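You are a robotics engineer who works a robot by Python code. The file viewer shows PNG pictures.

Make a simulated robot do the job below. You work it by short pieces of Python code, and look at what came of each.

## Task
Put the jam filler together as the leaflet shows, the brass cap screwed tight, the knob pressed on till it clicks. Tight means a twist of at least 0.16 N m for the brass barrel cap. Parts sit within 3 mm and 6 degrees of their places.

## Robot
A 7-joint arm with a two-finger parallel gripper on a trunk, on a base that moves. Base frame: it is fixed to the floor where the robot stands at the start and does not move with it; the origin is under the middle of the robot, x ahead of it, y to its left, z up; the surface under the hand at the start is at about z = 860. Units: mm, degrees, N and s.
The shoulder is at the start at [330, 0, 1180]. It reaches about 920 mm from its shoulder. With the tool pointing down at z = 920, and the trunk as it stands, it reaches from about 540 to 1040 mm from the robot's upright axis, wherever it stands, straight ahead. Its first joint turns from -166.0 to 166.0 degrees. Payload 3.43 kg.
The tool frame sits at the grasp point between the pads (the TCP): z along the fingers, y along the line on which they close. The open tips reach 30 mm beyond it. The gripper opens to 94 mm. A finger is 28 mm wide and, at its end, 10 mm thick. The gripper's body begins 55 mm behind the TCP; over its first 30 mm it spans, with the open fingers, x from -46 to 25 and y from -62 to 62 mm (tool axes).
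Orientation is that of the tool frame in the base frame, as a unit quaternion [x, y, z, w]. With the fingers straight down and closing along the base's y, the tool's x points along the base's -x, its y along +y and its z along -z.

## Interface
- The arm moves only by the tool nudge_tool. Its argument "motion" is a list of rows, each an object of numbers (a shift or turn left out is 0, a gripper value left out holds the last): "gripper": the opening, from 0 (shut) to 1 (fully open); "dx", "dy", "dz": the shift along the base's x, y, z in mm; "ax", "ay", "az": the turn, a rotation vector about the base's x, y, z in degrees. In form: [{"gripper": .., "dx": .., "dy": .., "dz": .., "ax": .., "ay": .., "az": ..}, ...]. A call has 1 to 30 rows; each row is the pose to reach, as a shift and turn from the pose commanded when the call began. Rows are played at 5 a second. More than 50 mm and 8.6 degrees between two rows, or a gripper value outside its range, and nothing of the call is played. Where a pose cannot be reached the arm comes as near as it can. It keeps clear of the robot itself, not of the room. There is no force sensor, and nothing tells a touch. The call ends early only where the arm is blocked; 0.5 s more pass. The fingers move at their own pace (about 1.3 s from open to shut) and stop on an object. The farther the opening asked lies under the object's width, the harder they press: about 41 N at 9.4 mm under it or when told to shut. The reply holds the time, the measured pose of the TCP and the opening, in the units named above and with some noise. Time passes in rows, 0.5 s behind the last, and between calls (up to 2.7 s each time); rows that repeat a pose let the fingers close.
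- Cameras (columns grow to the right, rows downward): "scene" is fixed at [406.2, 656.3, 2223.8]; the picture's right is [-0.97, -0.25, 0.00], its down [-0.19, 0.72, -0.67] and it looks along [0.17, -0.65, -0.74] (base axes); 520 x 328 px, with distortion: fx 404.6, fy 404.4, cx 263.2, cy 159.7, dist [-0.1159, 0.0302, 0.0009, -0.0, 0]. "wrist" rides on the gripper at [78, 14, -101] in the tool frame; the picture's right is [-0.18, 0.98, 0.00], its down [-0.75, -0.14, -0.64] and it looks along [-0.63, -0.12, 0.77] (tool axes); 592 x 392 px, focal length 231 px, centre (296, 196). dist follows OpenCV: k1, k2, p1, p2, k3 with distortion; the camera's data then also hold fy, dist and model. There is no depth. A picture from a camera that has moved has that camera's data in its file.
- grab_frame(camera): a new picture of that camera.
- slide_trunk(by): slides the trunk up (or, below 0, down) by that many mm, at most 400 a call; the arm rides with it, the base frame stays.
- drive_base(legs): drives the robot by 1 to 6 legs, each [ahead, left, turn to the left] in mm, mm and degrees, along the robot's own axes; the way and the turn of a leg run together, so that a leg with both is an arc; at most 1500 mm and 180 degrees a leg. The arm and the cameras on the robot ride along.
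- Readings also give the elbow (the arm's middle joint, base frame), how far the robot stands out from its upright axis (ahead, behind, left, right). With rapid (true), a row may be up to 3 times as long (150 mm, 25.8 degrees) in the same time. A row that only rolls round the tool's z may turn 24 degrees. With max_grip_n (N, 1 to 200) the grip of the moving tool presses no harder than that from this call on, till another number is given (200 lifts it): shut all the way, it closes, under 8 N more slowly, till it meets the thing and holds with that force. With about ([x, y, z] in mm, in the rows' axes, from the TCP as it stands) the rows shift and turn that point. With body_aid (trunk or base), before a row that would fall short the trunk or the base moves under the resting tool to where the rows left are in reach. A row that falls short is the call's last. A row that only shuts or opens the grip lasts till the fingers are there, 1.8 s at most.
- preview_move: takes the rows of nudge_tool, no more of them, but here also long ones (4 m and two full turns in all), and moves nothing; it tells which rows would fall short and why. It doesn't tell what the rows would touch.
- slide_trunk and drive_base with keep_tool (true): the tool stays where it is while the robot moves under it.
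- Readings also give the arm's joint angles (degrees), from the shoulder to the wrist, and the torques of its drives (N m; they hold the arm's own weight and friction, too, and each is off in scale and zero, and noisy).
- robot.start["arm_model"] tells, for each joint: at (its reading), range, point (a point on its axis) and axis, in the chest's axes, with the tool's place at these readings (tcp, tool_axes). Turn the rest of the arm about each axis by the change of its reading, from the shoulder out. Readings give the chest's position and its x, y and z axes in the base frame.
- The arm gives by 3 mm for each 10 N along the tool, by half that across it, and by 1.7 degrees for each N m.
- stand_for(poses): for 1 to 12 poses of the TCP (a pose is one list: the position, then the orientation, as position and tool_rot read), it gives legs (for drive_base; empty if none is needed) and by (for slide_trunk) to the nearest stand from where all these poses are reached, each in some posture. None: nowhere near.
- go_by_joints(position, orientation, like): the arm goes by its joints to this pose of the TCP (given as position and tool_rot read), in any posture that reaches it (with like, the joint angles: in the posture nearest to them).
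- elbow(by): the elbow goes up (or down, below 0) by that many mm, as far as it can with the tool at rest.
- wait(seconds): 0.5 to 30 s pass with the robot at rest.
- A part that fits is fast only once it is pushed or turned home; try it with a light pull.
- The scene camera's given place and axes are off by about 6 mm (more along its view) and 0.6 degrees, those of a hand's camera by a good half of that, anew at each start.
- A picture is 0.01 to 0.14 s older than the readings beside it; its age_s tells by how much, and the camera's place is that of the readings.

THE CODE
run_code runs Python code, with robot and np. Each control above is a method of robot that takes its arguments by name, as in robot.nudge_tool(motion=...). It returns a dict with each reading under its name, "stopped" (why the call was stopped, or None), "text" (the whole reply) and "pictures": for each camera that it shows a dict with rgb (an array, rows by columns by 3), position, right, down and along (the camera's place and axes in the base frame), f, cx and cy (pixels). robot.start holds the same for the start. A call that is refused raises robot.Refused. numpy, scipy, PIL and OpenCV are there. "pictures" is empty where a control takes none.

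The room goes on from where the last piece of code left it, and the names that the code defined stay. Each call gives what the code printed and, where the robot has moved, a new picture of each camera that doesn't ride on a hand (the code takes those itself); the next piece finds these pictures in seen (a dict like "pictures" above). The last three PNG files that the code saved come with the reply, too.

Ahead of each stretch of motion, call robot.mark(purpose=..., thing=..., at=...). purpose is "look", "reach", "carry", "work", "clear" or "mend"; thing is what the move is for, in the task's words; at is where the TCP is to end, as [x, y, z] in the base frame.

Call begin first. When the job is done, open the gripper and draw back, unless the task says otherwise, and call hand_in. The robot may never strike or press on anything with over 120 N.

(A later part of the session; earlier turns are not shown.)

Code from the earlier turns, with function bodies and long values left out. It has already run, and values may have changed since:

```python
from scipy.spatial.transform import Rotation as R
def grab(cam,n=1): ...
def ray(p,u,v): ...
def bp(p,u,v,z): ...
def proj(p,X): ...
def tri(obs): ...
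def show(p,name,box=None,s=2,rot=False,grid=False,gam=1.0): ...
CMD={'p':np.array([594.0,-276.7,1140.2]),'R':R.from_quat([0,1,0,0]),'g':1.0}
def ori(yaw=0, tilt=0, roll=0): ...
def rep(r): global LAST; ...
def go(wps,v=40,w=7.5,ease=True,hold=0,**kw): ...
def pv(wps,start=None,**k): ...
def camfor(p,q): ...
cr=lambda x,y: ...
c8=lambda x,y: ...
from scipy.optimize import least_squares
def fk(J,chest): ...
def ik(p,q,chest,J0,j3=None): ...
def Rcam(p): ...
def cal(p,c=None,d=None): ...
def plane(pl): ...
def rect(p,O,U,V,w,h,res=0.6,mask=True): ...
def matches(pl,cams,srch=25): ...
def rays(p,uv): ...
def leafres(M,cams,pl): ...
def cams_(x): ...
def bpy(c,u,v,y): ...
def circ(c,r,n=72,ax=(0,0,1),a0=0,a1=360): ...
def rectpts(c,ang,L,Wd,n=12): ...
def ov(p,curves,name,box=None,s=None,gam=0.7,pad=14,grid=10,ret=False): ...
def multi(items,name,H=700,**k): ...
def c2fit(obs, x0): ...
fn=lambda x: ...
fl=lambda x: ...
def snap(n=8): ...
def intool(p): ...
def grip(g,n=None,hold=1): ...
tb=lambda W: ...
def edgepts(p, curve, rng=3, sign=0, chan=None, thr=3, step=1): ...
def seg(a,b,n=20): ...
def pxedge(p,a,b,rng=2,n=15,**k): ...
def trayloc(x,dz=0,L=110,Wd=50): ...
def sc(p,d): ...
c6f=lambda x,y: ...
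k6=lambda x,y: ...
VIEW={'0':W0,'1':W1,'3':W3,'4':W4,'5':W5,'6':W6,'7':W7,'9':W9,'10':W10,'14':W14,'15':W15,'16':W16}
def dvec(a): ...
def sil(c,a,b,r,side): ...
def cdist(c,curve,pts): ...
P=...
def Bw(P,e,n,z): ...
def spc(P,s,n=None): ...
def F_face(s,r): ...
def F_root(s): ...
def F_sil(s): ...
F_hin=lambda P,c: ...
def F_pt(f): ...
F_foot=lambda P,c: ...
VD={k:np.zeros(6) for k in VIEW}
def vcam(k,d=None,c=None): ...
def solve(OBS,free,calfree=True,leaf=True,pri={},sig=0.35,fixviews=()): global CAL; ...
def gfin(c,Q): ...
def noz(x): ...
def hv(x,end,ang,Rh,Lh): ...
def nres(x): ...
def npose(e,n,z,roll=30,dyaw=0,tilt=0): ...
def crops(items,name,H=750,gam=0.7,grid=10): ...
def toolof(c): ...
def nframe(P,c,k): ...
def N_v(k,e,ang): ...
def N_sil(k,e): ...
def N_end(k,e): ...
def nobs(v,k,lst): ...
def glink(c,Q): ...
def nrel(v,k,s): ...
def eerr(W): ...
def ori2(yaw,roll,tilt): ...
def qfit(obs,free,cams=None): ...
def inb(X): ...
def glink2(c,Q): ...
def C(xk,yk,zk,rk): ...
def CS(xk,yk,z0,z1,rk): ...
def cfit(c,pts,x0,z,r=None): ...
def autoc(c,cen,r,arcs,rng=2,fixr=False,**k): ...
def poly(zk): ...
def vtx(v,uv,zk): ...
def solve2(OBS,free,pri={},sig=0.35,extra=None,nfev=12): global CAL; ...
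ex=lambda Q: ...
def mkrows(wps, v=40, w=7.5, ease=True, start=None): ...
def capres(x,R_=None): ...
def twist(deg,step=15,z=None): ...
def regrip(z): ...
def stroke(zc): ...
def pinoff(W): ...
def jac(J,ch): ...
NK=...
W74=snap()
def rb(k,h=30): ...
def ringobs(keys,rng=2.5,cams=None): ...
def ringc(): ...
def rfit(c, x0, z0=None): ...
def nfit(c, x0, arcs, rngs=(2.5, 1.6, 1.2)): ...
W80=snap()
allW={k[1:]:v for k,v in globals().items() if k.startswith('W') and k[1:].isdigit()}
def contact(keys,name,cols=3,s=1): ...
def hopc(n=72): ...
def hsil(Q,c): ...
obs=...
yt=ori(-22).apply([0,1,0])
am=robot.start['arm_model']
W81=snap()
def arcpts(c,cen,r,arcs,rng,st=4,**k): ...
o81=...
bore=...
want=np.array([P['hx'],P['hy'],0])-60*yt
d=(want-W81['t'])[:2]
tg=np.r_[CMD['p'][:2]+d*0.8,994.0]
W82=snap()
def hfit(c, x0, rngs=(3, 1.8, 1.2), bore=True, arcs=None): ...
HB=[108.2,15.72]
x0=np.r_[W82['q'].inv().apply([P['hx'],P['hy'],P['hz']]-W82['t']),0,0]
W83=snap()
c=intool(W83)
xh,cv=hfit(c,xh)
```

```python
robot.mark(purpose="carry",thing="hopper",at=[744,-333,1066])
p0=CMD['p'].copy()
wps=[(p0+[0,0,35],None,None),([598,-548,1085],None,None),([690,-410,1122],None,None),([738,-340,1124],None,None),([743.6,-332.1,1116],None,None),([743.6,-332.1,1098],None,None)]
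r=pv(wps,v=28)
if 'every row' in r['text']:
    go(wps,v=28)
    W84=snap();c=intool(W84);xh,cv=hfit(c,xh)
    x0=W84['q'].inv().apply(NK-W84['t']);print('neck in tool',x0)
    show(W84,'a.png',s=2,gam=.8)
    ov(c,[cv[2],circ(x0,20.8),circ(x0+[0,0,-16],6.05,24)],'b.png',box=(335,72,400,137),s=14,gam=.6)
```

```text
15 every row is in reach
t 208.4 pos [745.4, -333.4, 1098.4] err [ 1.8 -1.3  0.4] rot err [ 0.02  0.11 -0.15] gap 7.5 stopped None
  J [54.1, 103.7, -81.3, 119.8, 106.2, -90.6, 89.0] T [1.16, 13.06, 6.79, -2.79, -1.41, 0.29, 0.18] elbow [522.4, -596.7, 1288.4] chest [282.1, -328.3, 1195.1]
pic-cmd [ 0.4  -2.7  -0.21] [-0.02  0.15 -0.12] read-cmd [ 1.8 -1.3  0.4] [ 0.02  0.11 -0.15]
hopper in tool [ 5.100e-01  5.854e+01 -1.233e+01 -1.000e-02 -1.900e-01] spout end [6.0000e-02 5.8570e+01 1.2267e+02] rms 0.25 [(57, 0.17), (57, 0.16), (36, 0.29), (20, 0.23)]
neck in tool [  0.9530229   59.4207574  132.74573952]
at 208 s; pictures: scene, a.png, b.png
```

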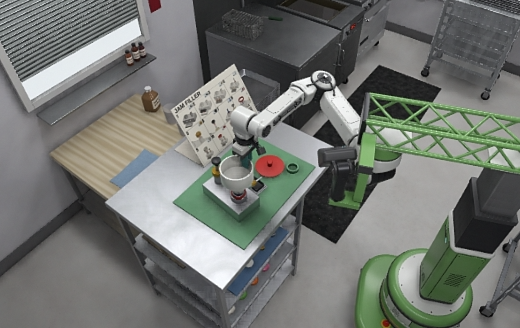

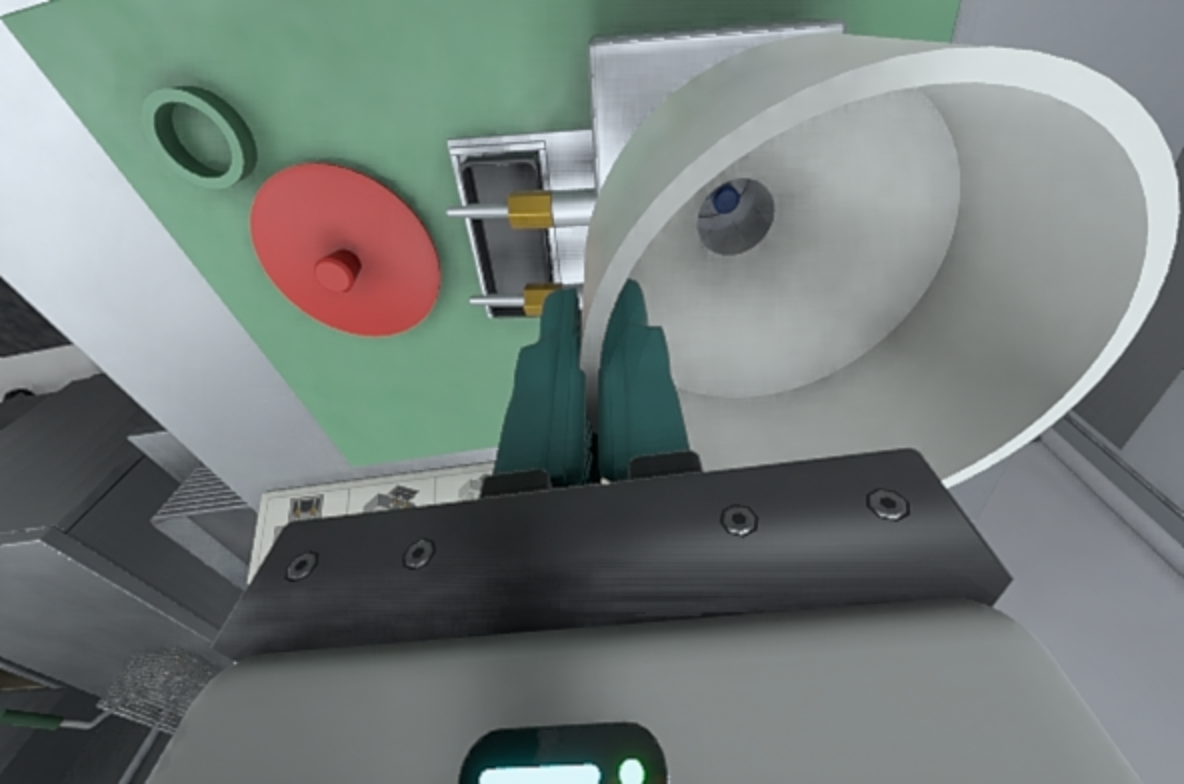

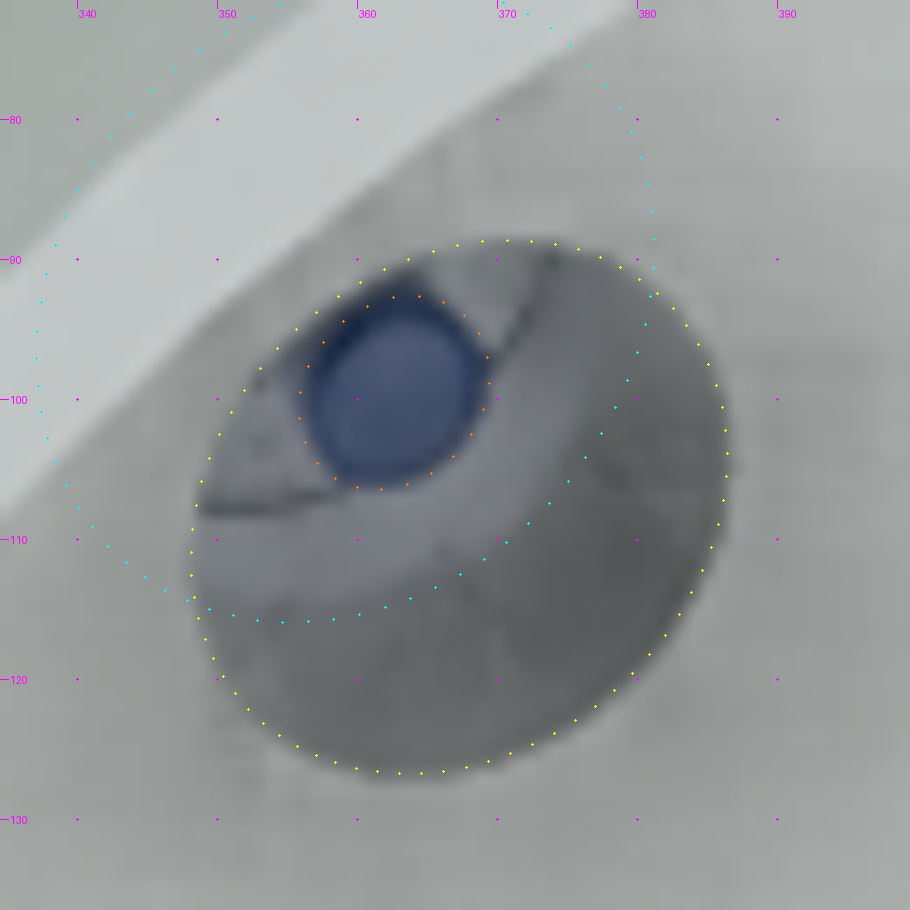

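```python
p=CMD['p']+[-0.3,0.6,0]
go([([p[0],p[1],1092],None,None),([p[0],p[1],1081],None,None)],v=4)
W85=snap();c=intool(W85);xh2,cv=hfit(c,xh)
x0=W85['q'].inv().apply(NK-W85['t']);print('neck in tool',x0)
ov(c,[cv[2],circ(x0,20.8),circ(x0+[0,0,-16],6.05,24)],'b.png',box=(335,72,400,137),s=12,gam=.6)
```

```text
t 210.0 pos [742.9, -333.5, 1079.4] err [-0.4 -2.  -1.6] rot err [ 0.25  0.07 -0.01] gap 7.5 stopped None
  J [54.2, 102.2, -83.0, 120.9, 104.0, -89.5, 89.6] T [0.82, 12.94, 6.85, -2.48, -1.36, 0.0, 0.13] elbow [521.3, -597.6, 1278.8] chest [282.2, -328.3, 1195.1]
pic-cmd [ 1.22 -3.01 -1.64] [ 0.12  0.01 -0.17] read-cmd [-0.4 -2.  -1.6] [ 0.25  0.07 -0.01]
hopper in tool [ 4.900e-01  5.857e+01 -1.233e+01 -5.000e-02 -2.300e-01] spout end [-6.0000e-02  5.8690e+01  1.2267e+02] rms 0.25 [(57, 0.17), (57, 0.17), (36, 0.25), (17, 0.29)]
neck in tool [3.32795829e-02 5.92845129e+01 1.14238485e+02]
at 210 s; pictures: scene, b.png
```

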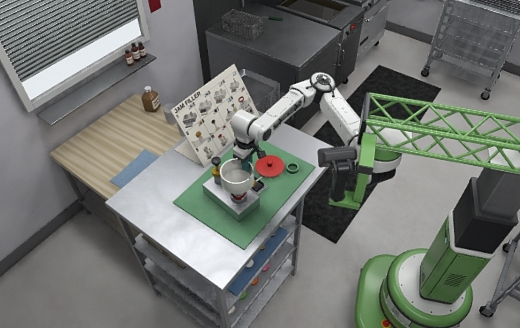

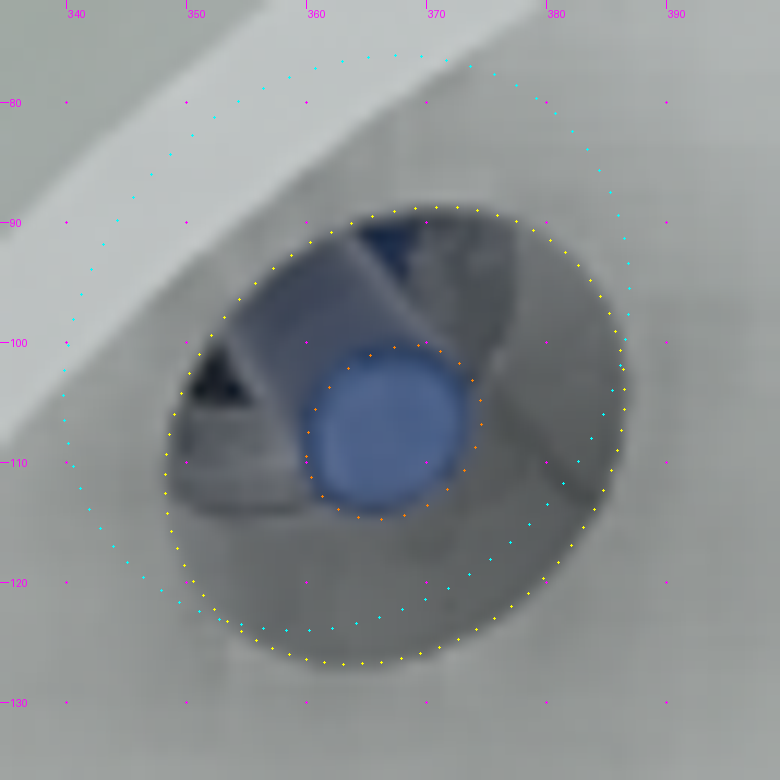

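```python
go([([p[0],p[1],1062.5],None,None)],v=4,hold=1)
W86=snap();c=intool(W86);xh2,cv=hfit(c,xh)
x0=W86['q'].inv().apply(NK-W86['t']);print('neck in tool',x0, 'rim world',W86['t']+W86['q'].apply(xh2[:3]))
ov(c,[cv[2],circ(x0,20.8),circ(x0+[0,0,-16],6.05,24)],'b.png',box=(335,72,400,137),s=12,gam=.6)
S=grab('scene',12);show(S,'a.png',box=(200,150,280,225),s=12,gam=.8)
```

```text
t 211.6 pos [743.7, -333.5, 1067.1] err [ 0.4 -2.   4.6] rot err [ 0.32 -0.18 -0.15] gap 7.5 stopped None
  J [54.3, 101.4, -84.9, 121.5, 102.3, -88.0, 89.8] T [-1.39, 11.04, 3.53, -1.6, -0.51, 0.79, 0.13] elbow [526.7, -597.4, 1273.7] chest [281.5, -326.0, 1196.9]
pic-cmd [ 2.04 -2.62  4.38] [ 0.21 -0.07 -0.06] read-cmd [ 0.4 -2.   4.6] [ 0.32 -0.18 -0.15]
hopper in tool [  0.51  58.53 -12.49  -0.11  -0.21] spout end [1.0000e-02 5.8790e+01 1.2251e+02] rms 0.28 [(55, 0.18), (57, 0.17), (36, 0.29), (17, 0.35)]
neck in tool [  0.96052947  58.58542916 101.98967086] rim world [ 766.03999505 -279.44531434 1079.77427341]
at 212 s; pictures: scene, b.png, a.png
```

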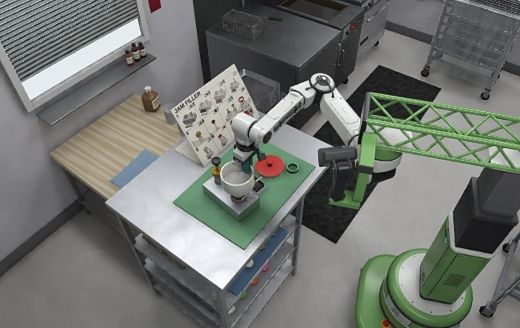

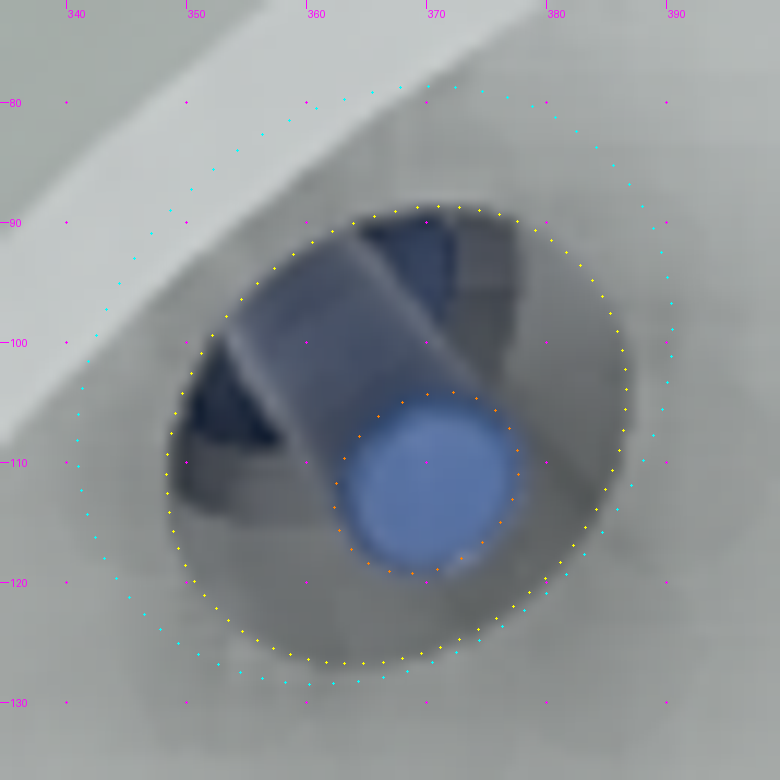

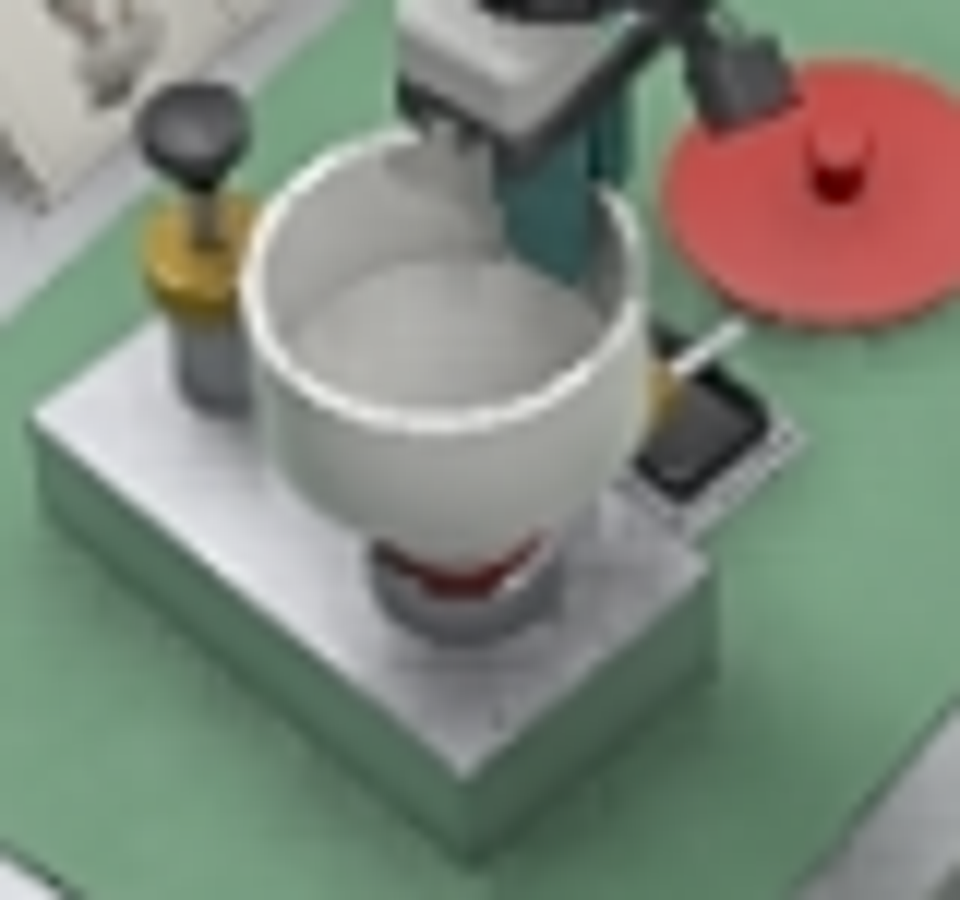

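```python
robot.mark(purpose="work",thing="hopper",at=[744,-333,1066])
go([([p[0],p[1],1055],R.from_rotvec(np.radians(-0.8)*ori(-22).apply([-1,0,0]))*ori(-22),None)],v=3,hold=1)
W87=snap();c=intool(W87);xh3,cv=hfit(c,xh)
x0=W87['q'].inv().apply(NK-W87['t']);print('neck in tool',x0, 'rim world',W87['t']+W87['q'].apply(xh3[:3]))
crops([(W86,(335,72,400,137)),(W87,(335,72,400,137))],'a.png',gam=.6)
```

```text
t 212.8 pos [744.2, -334.3, 1066.7] err [ 0.9 -2.8 11.7] rot err [ 0.83 -0.44 -0.15] gap 7.5 stopped None
  J [54.2, 101.3, -85.0, 121.4, 102.2, -88.3, 89.7] T [-1.68, 8.01, -0.43, 0.15, 0.45, 1.32, 0.15] elbow [526.6, -598.6, 1270.8] chest [280.7, -327.2, 1197.5]
pic-cmd [-1.000e-02 -3.140e+00  1.221e+01] [ 0.81 -0.4  -0.05] read-cmd [ 0.9 -2.8 11.7] [ 0.83 -0.44 -0.15]
hopper in tool [  0.5   58.44 -13.03  -0.64  -0.11] spout end [  0.24  59.95 121.96] rms 0.28 [(52, 0.16), (57, 0.17), (35, 0.3), (19, 0.31)]
neck in tool [  0.59279681  59.79500554 101.78101773] rim world [ 765.24777163 -280.15107112 1080.10748369]
at 213 s; pictures: scene, a.png
```

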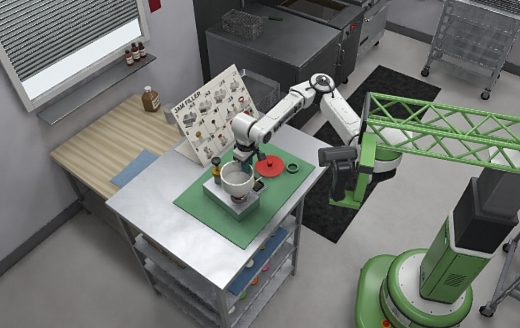

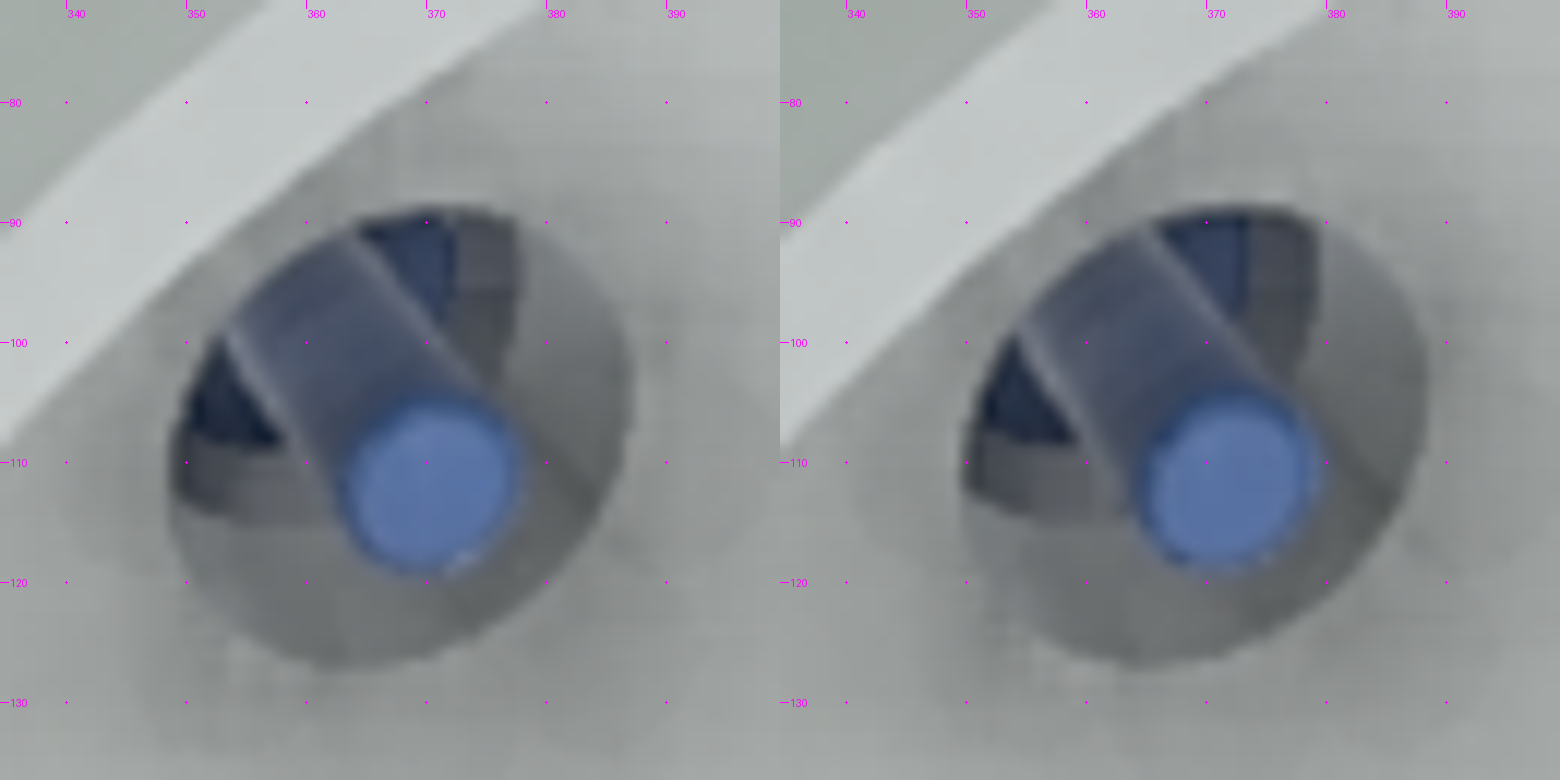

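```python
for k,w in (('84',W84),('85',W85),('74',W74),('80',W80)): VIEW[k]=w;VD[k]=np.zeros(6)
P.update(lx=697.,ly=-515.,lz=881.,lR=65.,lzk=905.,lRk=12.5)
def lidc(n=72): return [circ([P['lx'],P['ly'],P['lz']],P['lR'],n),circ([P['lx'],P['ly'],P['lzk']],P['lRk'],24),circ([P['lx'],P['ly'],P['lz']],P['lRk'],24)]
multi([(vcam(k),lidc()) for k in ('84','79')],'a.png',H=700,pad=8)
crops([(allW['72'],(30,215,160,300)),(allW['7'],(440,40,592,215))],'b.png',H=600,gam=.6)
```

```text
at 213 s; pictures: a.png, b.png
```

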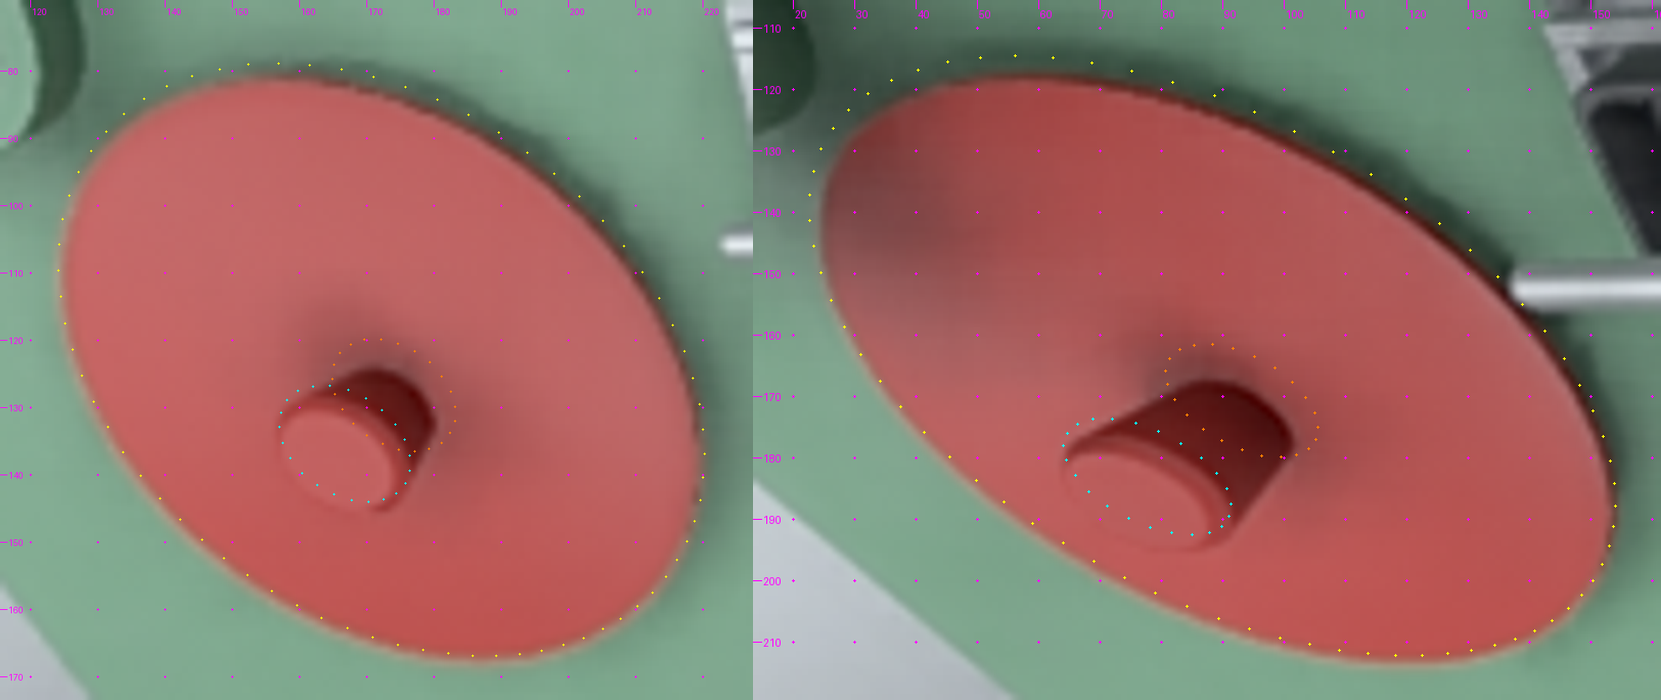

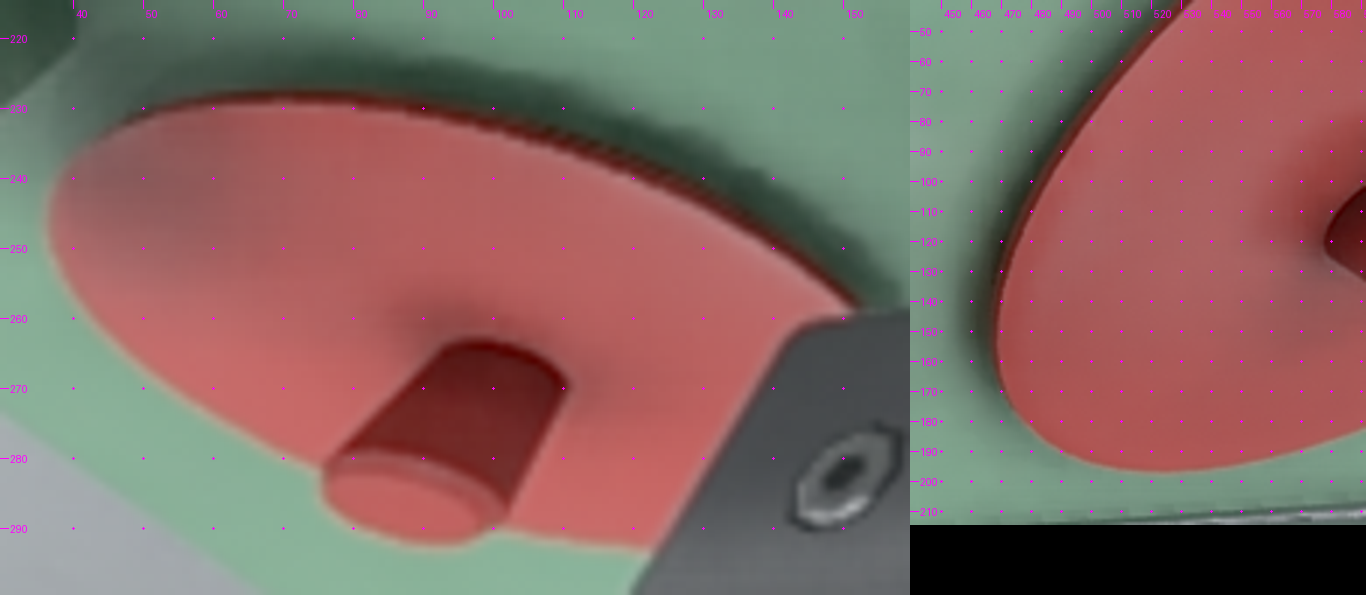

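```python
P.update(lx=699.,ly=-515.5,lz=881.,lR=64.,lzk=907.,lRk=10.5,lzw=905.,lRw=12.,lzb=884.,lRb=10.)
red=(1,-1,0)
def lobs(rng):
    o=[]
    for k in ('84','79','73','68','72','69','15'):
        c=vcam(k);cen=np.array([P['lx'],P['ly']]);d=c['position'][:2]-cen;a=np.degrees(np.arctan2(d[1],d[0]))
        arcs=[(a+75,a+285)] if k in('84','79','73') else [(a+70,a+110),(a+250,a+290)]
        try: o.append((k,C('lx','ly','lz','lR'),arcpts(c,[*cen,P['lz']],P['lR'],arcs,rng,st=6,chan=red,thr=8)))
        except Exception as e: pass
        o.append((k,C('lx','ly','lz','lR'),arcpts(c,[*cen,P['lz']],P['lR'],[(a-60,a+60)],rng,st=6,chan=(1,0,0),thr=12)))
    return [x for x in o if len(x[2])]
for rng in (4,2,1.3): qfit(lobs(rng),['lx','ly','lz','lR'])
ko=[('79',C('lx','ly','lzb','lRb'),np.array([(82,169),(87,167.3),(93,168.5),(98,172),(101.3,177)],float)),
('72',C('lx','ly','lzb','lRb'),np.array([(94,264),(99,263.2),(104,264.5),(108,267),(110.5,270)],float)),
('84',C('lx','ly','lzb','lRb'),np.array([(167,125.5),(171,124.3),(175,125.3),(178.5,128.5),(180.2,132.5)],float)),
('79',C('lx','ly','lzw','lRw'),np.array([(64.5,179),(68,176.7),(73,176.3),(80,178),(86,181.5),(90.5,187),(91.3,191)],float)),
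('72',C('lx','ly','lzw','lRw'),np.array([(76,282),(79,279.3),(84,278.7),(90,279.5),(96,282),(100.5,285.7),(101.8,288.5)],float)),
('84',C('lx','ly','lzw','lRw'),np.array([(158,131),(162,128.3),(167,129),(171.5,132),(174.5,136.5),(175.5,141)],float)),
('72',C('lx','ly','lzk','lRk'),np.array([(76,285),(80,282),(86,282.3),(93,284.5),(98,288.3),(97,291.5),(91,292.6),(84,291.3),(78,288.3)],float)),
('79',C('lx','ly','lzk','lRk'),np.array([(64,183.5),(67,179.7),(73,179.3),(80,182),(86,187),(87.8,191.5),(83,195),(76,194.5),(68,190)],float))]
qfit(ko,['lzb','lRb','lzw','lRw','lzk','lRk'])
def lidc(n=72): return [circ([P['lx'],P['ly'],P[z]],P[r],m) for z,r,m in (('lz','lR',n),('lzk','lRk',24),('lzw','lRw',24),('lzb','lRb',24))]
multi([(vcam(k),lidc()) for k in ('84','72')],'a.png',H=600,pad=8)
```

```text
{'lx': 698.34, 'ly': -517.74, 'lz': 880.22, 'lR': 64.51} rms 0.53 max 1.5
{'lx': 698.33, 'ly': -517.77, 'lz': 880.2, 'lR': 64.51} rms 0.55 max 1.6
{'lx': 698.35, 'ly': -517.69, 'lz': 880.26, 'lR': 64.5} rms 0.52 max 1.1
{'lzb': 883.43, 'lRb': 9.82, 'lzw': 904.16, 'lRw': 12.07, 'lzk': 907.53, 'lRk': 10.93} rms 0.54 max 1.5
at 213 s; pictures: a.png
```

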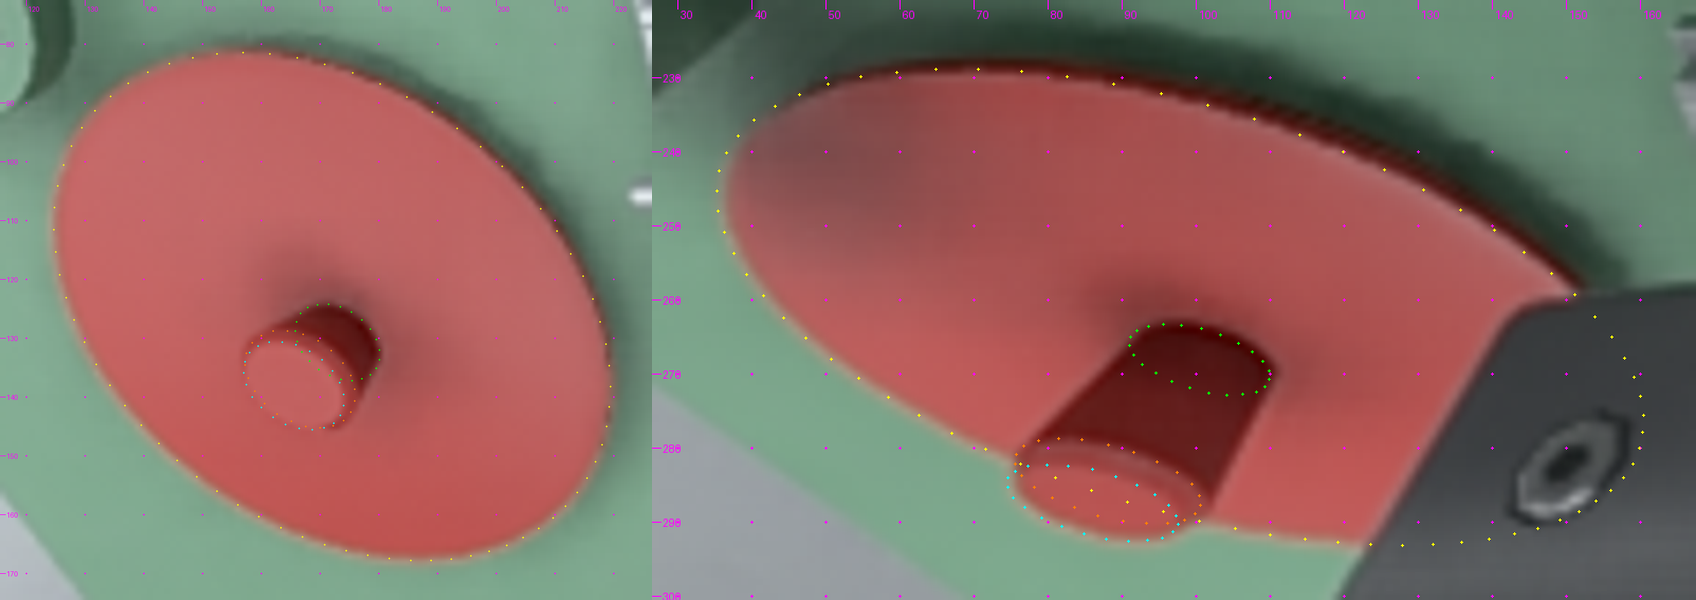

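```python
robot.mark(purpose="clear",thing="hopper",at=[743.5,-333,1122])
go([([p[0],p[1],1067],ori(-22),None)],v=6,ease=False) if False else None
rows,end=mkrows([([p[0],p[1],1067],ori(-22),None)],v=6,ease=False)
rows+=[dict(rows[-1],gripper=0.34)]*2
r=robot.nudge_tool(motion=rows);CMD.update(end);CMD['g']=0.34;rep(r)
W88=snap();c=intool(W88);xh4,cv=hfit(c,xh)
ax=R.from_rotvec(np.radians([xh4[3],xh4[4],0])).apply([0,0,1])
print('rim world',W88['t']+W88['q'].apply(xh4[:3]),'axis',W88['q'].apply(ax))
ov(c,cv,'a.png',box=(250,0,592,300),s=3)
```

```text
t 214.1 pos [742.1, -333.0, 1068.0] err [-1.2 -1.5  1. ] rot err [ 0.    0.   -0.15] gap 31.8 stopped None
  J [54.2, 101.4, -84.8, 121.6, 102.4, -88.4, 89.9] T [0.78, 12.72, 6.53, -2.43, -1.22, 0.05, 0.18] elbow [524.0, -598.9, 1274.6] chest [281.6, -327.5, 1197.5]
pic-cmd [ 1.14 -2.96  0.65] [-0.09 -0.02 -0.07] read-cmd [-1.2 -1.5  1. ] [ 0.    0.   -0.15]
hopper in tool [ 6.000e-02  5.927e+01 -1.287e+01 -3.000e-02 -1.400e-01] spout end [ -0.27  59.35 122.13] rms 0.28 [(52, 0.17), (57, 0.15), (36, 0.31), (18, 0.36)]
rim world [ 765.52585157 -278.78302762 1080.65313688] axis [ 0.0026724  -0.00123865 -0.99999566]
at 214 s; pictures: scene, a.png
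```

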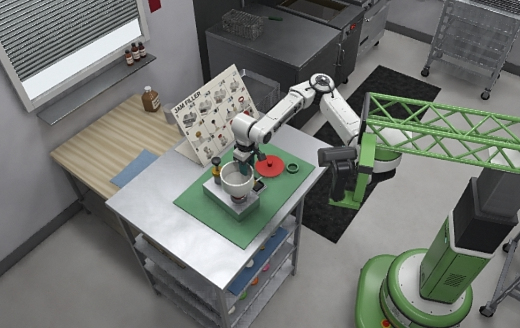

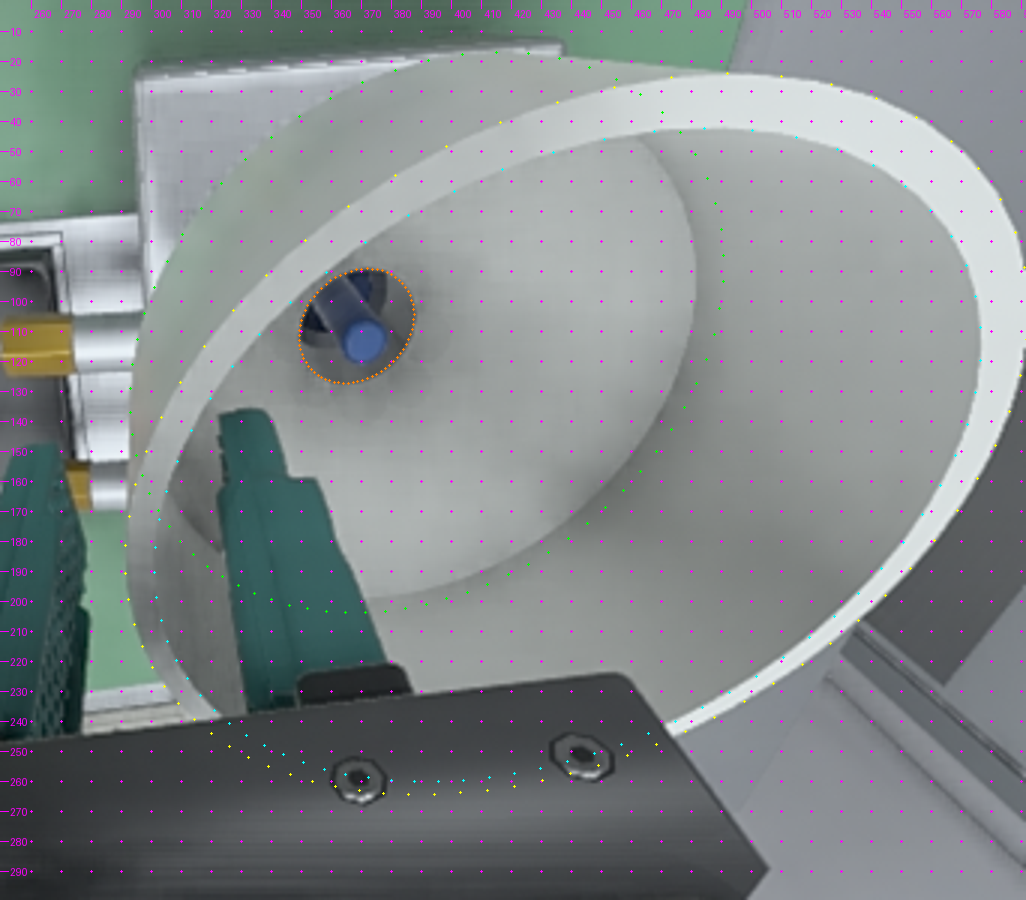

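```python
tc=intool(W88)
for yaw in (-22,-10,0,10,20):
    q=ori(yaw);print(yaw,[proj(tc,q.inv().apply(np.array(X)-[698.4,-517.6,z]))[0].round(0).tolist() for z in (950,916) for X in ([765.9,-278.7,965],[757,-307,965])])
wps=[([743.3,-331.5,1120],None,None),([728,-395,1118],ori(-16),0.48),([702,-500,1010],ori(0),None),([698,-516,950],ori(5),None),([698,-516,916],None,None),([698,-516,1000],None,None),([715,-460,1130],None,None),([765.5,-277.5,1150],None,None),([765.5,-277.5,1115],None,None)]
r=pv(wps,v=45)
```

```text
-22 [[1102.0, 29.0], [957.0, 59.0], [1601.0, 44.0], [1323.0, 89.0]]
-10 [[865.0, 172.0], [792.0, 176.0], [1065.0, 231.0], [963.0, 234.0]]
0 [[743.0, 237.0], [697.0, 233.0], [858.0, 297.0], [802.0, 293.0]]
10 [[654.0, 279.0], [623.0, 272.0], [726.0, 334.0], [692.0, 328.0]]
20 [[584.0, 307.0], [563.0, 298.0], [633.0, 358.0], [610.0, 351.0]]
20 every row is in reach
at 214 s; pictures: scene
```

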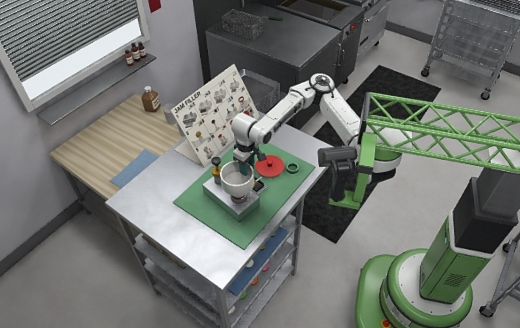

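```python
for k in ('9','10','15','69','70','72'):
    c=vcam(k);cen=np.array([P['hx'],P['hy']]);d=c['position'][:2]-cen;a=np.degrees(np.arctan2(d[1],d[0]))
    pts=arcpts(c,[*cen,891.5],29,[(a-70,a+70)],3,st=3,sign=0,thr=6)
    out=[]
    for r_ in (28.5,29,29.5,30):
        s=least_squares(lambda z:cdist(c,circ([*cen,z[0]],r_,180),pts),[891.],loss='soft_l1',f_scale=.3);out.append((r_,s.x[0].round(1).item(),np.abs(s.fun).mean().round(2).item()))
    print(k,len(pts),out)
```

```text
9 32 [(28.5, 891.2, 0.42), (29, 891.7, 0.25), (29.5, 892.3, 0.19), (30, 892.8, 0.25)]
10 20 [(28.5, 891.6, 0.31), (29, 892.1, 0.16), (29.5, 892.6, 0.31), (30, 893.2, 0.5)]
15 39 [(28.5, 891.9, 0.14), (29, 892.5, 0.15), (29.5, 893.1, 0.26), (30, 893.7, 0.37)]
69 39 [(28.5, 892.5, 0.42), (29, 892.9, 0.47), (29.5, 893.2, 0.53), (30, 893.6, 0.57)]
70 23 [(28.5, 892.4, 0.18), (29, 892.7, 0.24), (29.5, 893.0, 0.31), (30, 893.3, 0.39)]
72 22 [(28.5, 891.8, 0.37), (29, 892.1, 0.26), (29.5, 892.5, 0.19), (30, 892.8, 0.18)]
at 214 s; pictures: none, as the robot has not moved
```

```python
robot.mark(purpose="reach",thing="red lid",at=[698.4,-517.6,916])
wps=[([743.3,-331.5,1116],None,None),([733,-375,1122],None,None),([712,-460,1060],None,0.48),([700,-510,985],None,None),([698,-515.8,948],None,None)]
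r=pv(wps,v=38)
if 'every row' in r['text']:
    go(wps,v=38)
    W89=snap();VIEW['89']=W89;VD['89']=np.zeros(6)
    ov(cal(W89),lidc(),'a.png',pad=12);show(W89,'b.png',s=2,gam=.8)
```

```text
10 every row is in reach
t 217.2 pos [698.2, -517.3, 949.4] err [ 0.2 -1.5  1.4] rot err [ 0.    0.   -0.15] gap 45.3 stopped None
  J [77.8, 89.4, -97.0, 123.5, 85.6, -84.5, 68.1] T [0.38, 13.4, 6.44, 0.26, -1.12, -0.04, 0.15] elbow [395.3, -680.8, 1188.3] chest [281.5, -327.6, 1197.3]
pic-cmd [-0.12 -2.3   1.8 ] [ 0.02 -0.06 -0.11] read-cmd [ 0.2 -1.5  1.4] [ 0.    0.   -0.15]
at 217 s; pictures: scene, a.png, b.png
```

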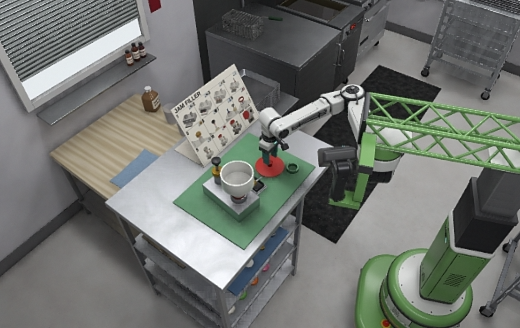

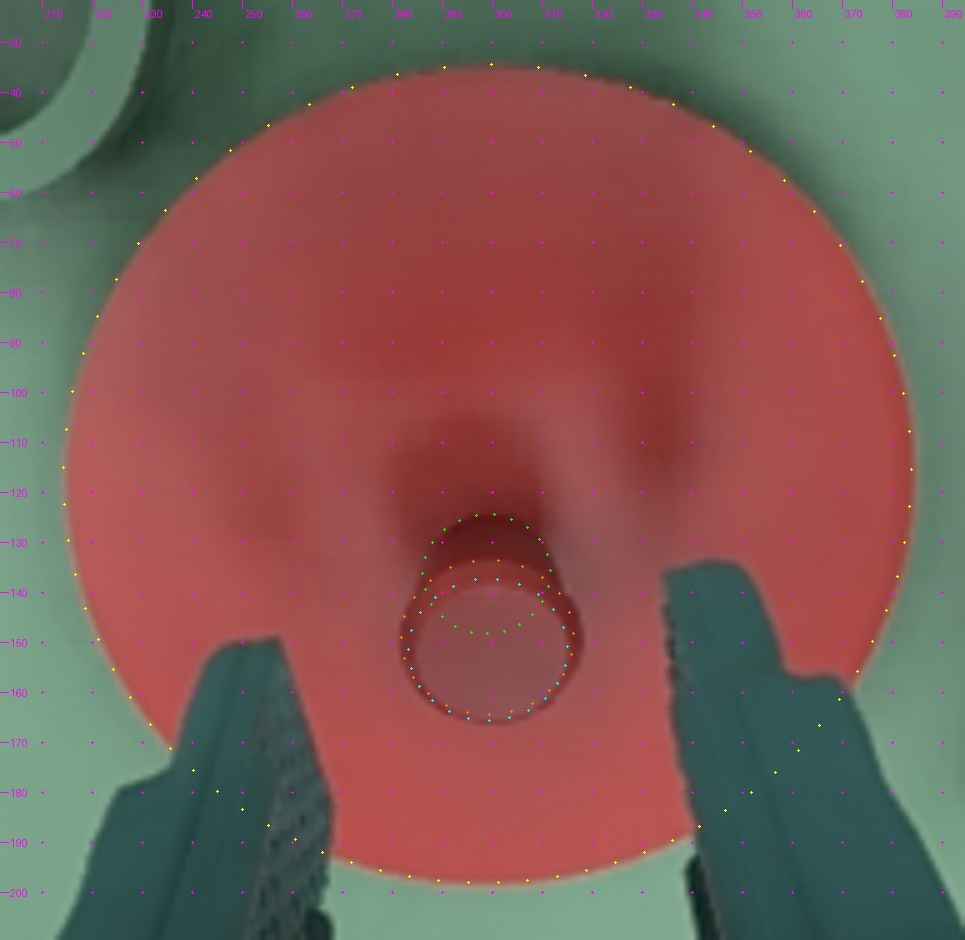

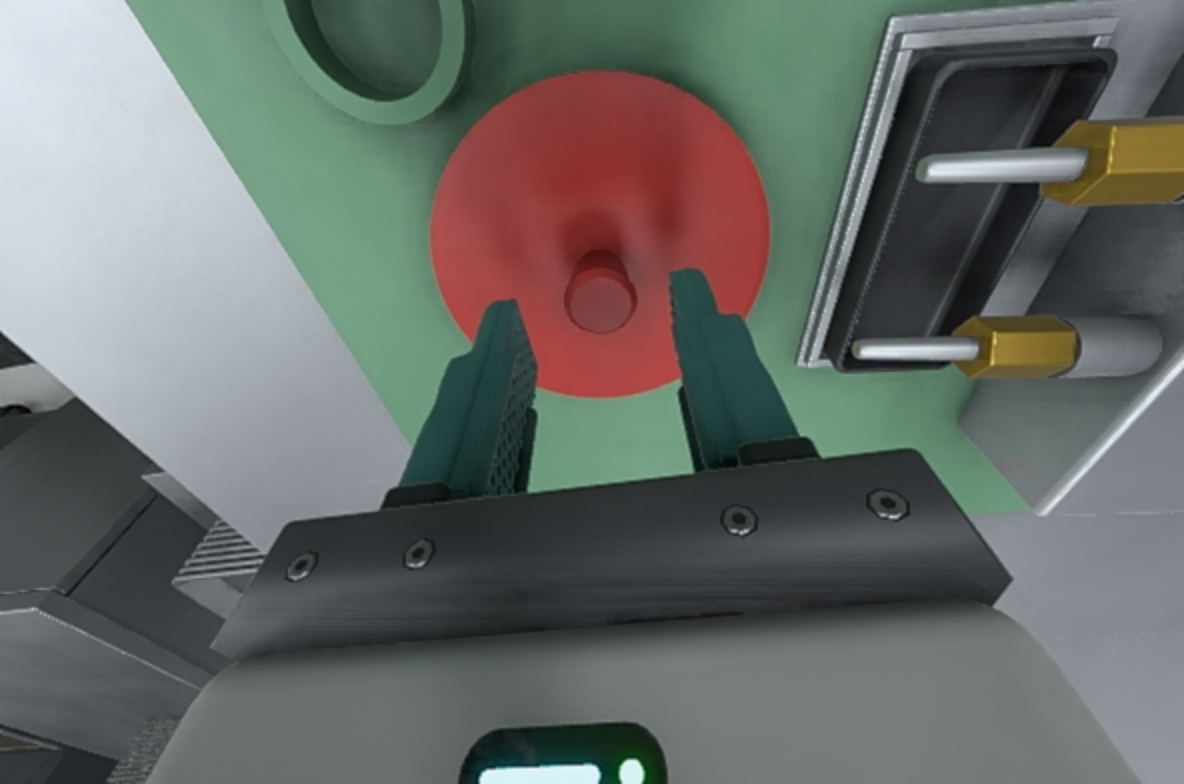

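```python
tg=np.r_[CMD['p'][:2]+[0.3,0.3],914.3]
rows,end=mkrows([(tg,None,None)],v=16)
rows+=[rows[-1]]+[dict(rows[-1],gripper=0.0)]*3
r=robot.nudge_tool(motion=rows,max_grip_n=35);CMD.update(end);CMD['g']=0.0;rep(r)
W90=snap();c=intool(W90)
def lfit(c,x0,rngs=(3,1.8,1.2)):
    # lid in the tool frame: x = centre of the disc's top edge, tilt about x and y
    x=np.array(x0,float)
    def curves(x,n=180):
        ax=R.from_rotvec(np.radians([x[3],x[4],0])).apply([0,0,1]);c0=x[:3]
        return [circ(c0,64.5,n,ax),circ(c0-3.2*ax,9.9,n,ax)]
    arcs=[(0,-120,120,3),(1,-50,50,12)]
    for rng in rngs:
        cv=curves(x,361);ob=[(k,edgepts(c,cv[k][np.arange(a,b,st)%360],rng,thr=4,chan=red if k==0 else None)) for k,a,b,st in arcs]
        s=least_squares(lambda x:np.concatenate([cdist(c,curves(x)[k],p) for k,p in ob if len(p)]+[0.1*x[3:]]),x,loss='soft_l1',f_scale=.3);x=s.x
    print('lid in tool',x.round(2),'rms',np.sqrt(np.mean(s.fun**2)).round(2),[len(p) for k,p in ob]);return x,curves(x,72)
x0=np.r_[W90['q'].inv().apply([P['lx'],P['ly'],P['lz']]-W90['t']),0,0];print(x0)
xl,cv=lfit(c,x0);ov(c,cv,'a.png',pad=12)
```

```text
t 220.1 pos [699.5, -516.4, 916.9] err [ 1.2 -0.9  2.6] rot err [-0.04 -0.22 -0.01] gap 24.3 stopped None
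  J [77.3, 86.5, -101.2, 122.2, 80.9, -82.3, 67.9] T [1.07, 12.76, 5.14, 1.24, -0.89, -0.16, 0.12] elbow [400.9, -679.4, 1169.9] chest [281.8, -327.4, 1200.1]
pic-cmd [ 0.89 -2.09  0.79] [ 0.02 -0.22  0.08] read-cmd [ 1.2 -0.9  2.6] [-0.04 -0.22 -0.01]
[ 0.79530866 -1.05840507 35.72623219  0.          0.        ]
lid in tool [ 1.130e+00 -2.000e-02  3.547e+01  1.700e-01 -1.400e-01] rms 0.19 [80, 7]
at 220 s; pictures: scene, a.png
```

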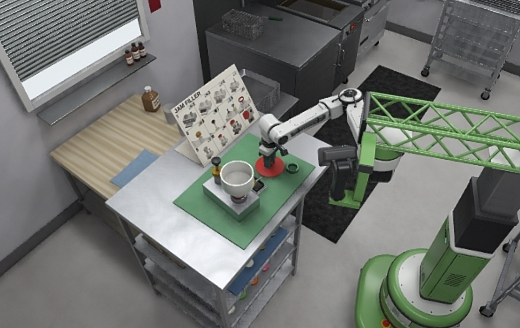

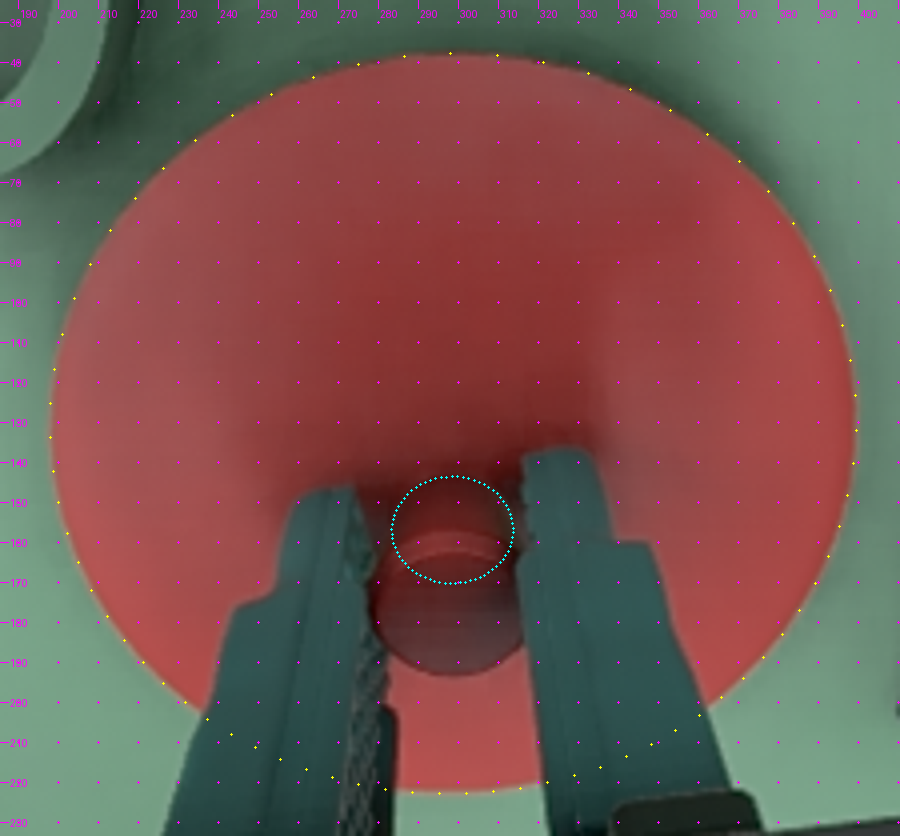

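```python
robot.mark(purpose="carry",thing="red lid",at=[766.5,-279.5,1118])
wps=[([699,-513,975],None,None),([710,-475,1105],None,None),([733,-395,1147],None,None),([762,-290,1149],None,None),([766,-277.6,1142],None,None),([766,-277.6,1133.5],None,None)]
r=pv(wps,v=32)
if 'every row' in r['text']:
    go(wps,v=32)
    W91=snap();c=intool(W91);xl,cv=lfit(c,xl)
    HT=np.array([765.7,-279.2,1080.])
    x0=W91['q'].inv().apply(HT-W91['t']);print('rim in tool',x0)
    ov(c,[cv[0],circ(x0,62.3),circ(x0+[0,0,59.3],62.35)],'a.png',pad=12);show(W91,'b.png',s=2,gam=.8)
```

```text
15 every row is in reach
t 223.6 pos [766.3, -277.5, 1134.7] err [0.3 0.1 1.2] rot err [-0.04 -0.22 -0.01] gap 24.3 stopped None
  J [45.2, 108.5, -80.7, 112.3, 110.5, -91.2, 91.0] T [0.87, 14.11, 6.85, -3.67, -1.21, 0.12, 0.19] elbow [554.6, -547.4, 1319.5] chest [281.9, -328.0, 1194.5]
pic-cmd [ 0.79 -0.81  0.79] [ 0.1  -0.01  0.01] read-cmd [0.3 0.1 1.2] [-0.04 -0.22 -0.01]
lid in tool [ 0.99 -0.08 35.64  0.16 -0.08] rms 0.22 [80, 9]
rim in tool [ 0.4121264  -1.53759361 54.49278577]
at 224 s; pictures: scene, a.png, b.png
```

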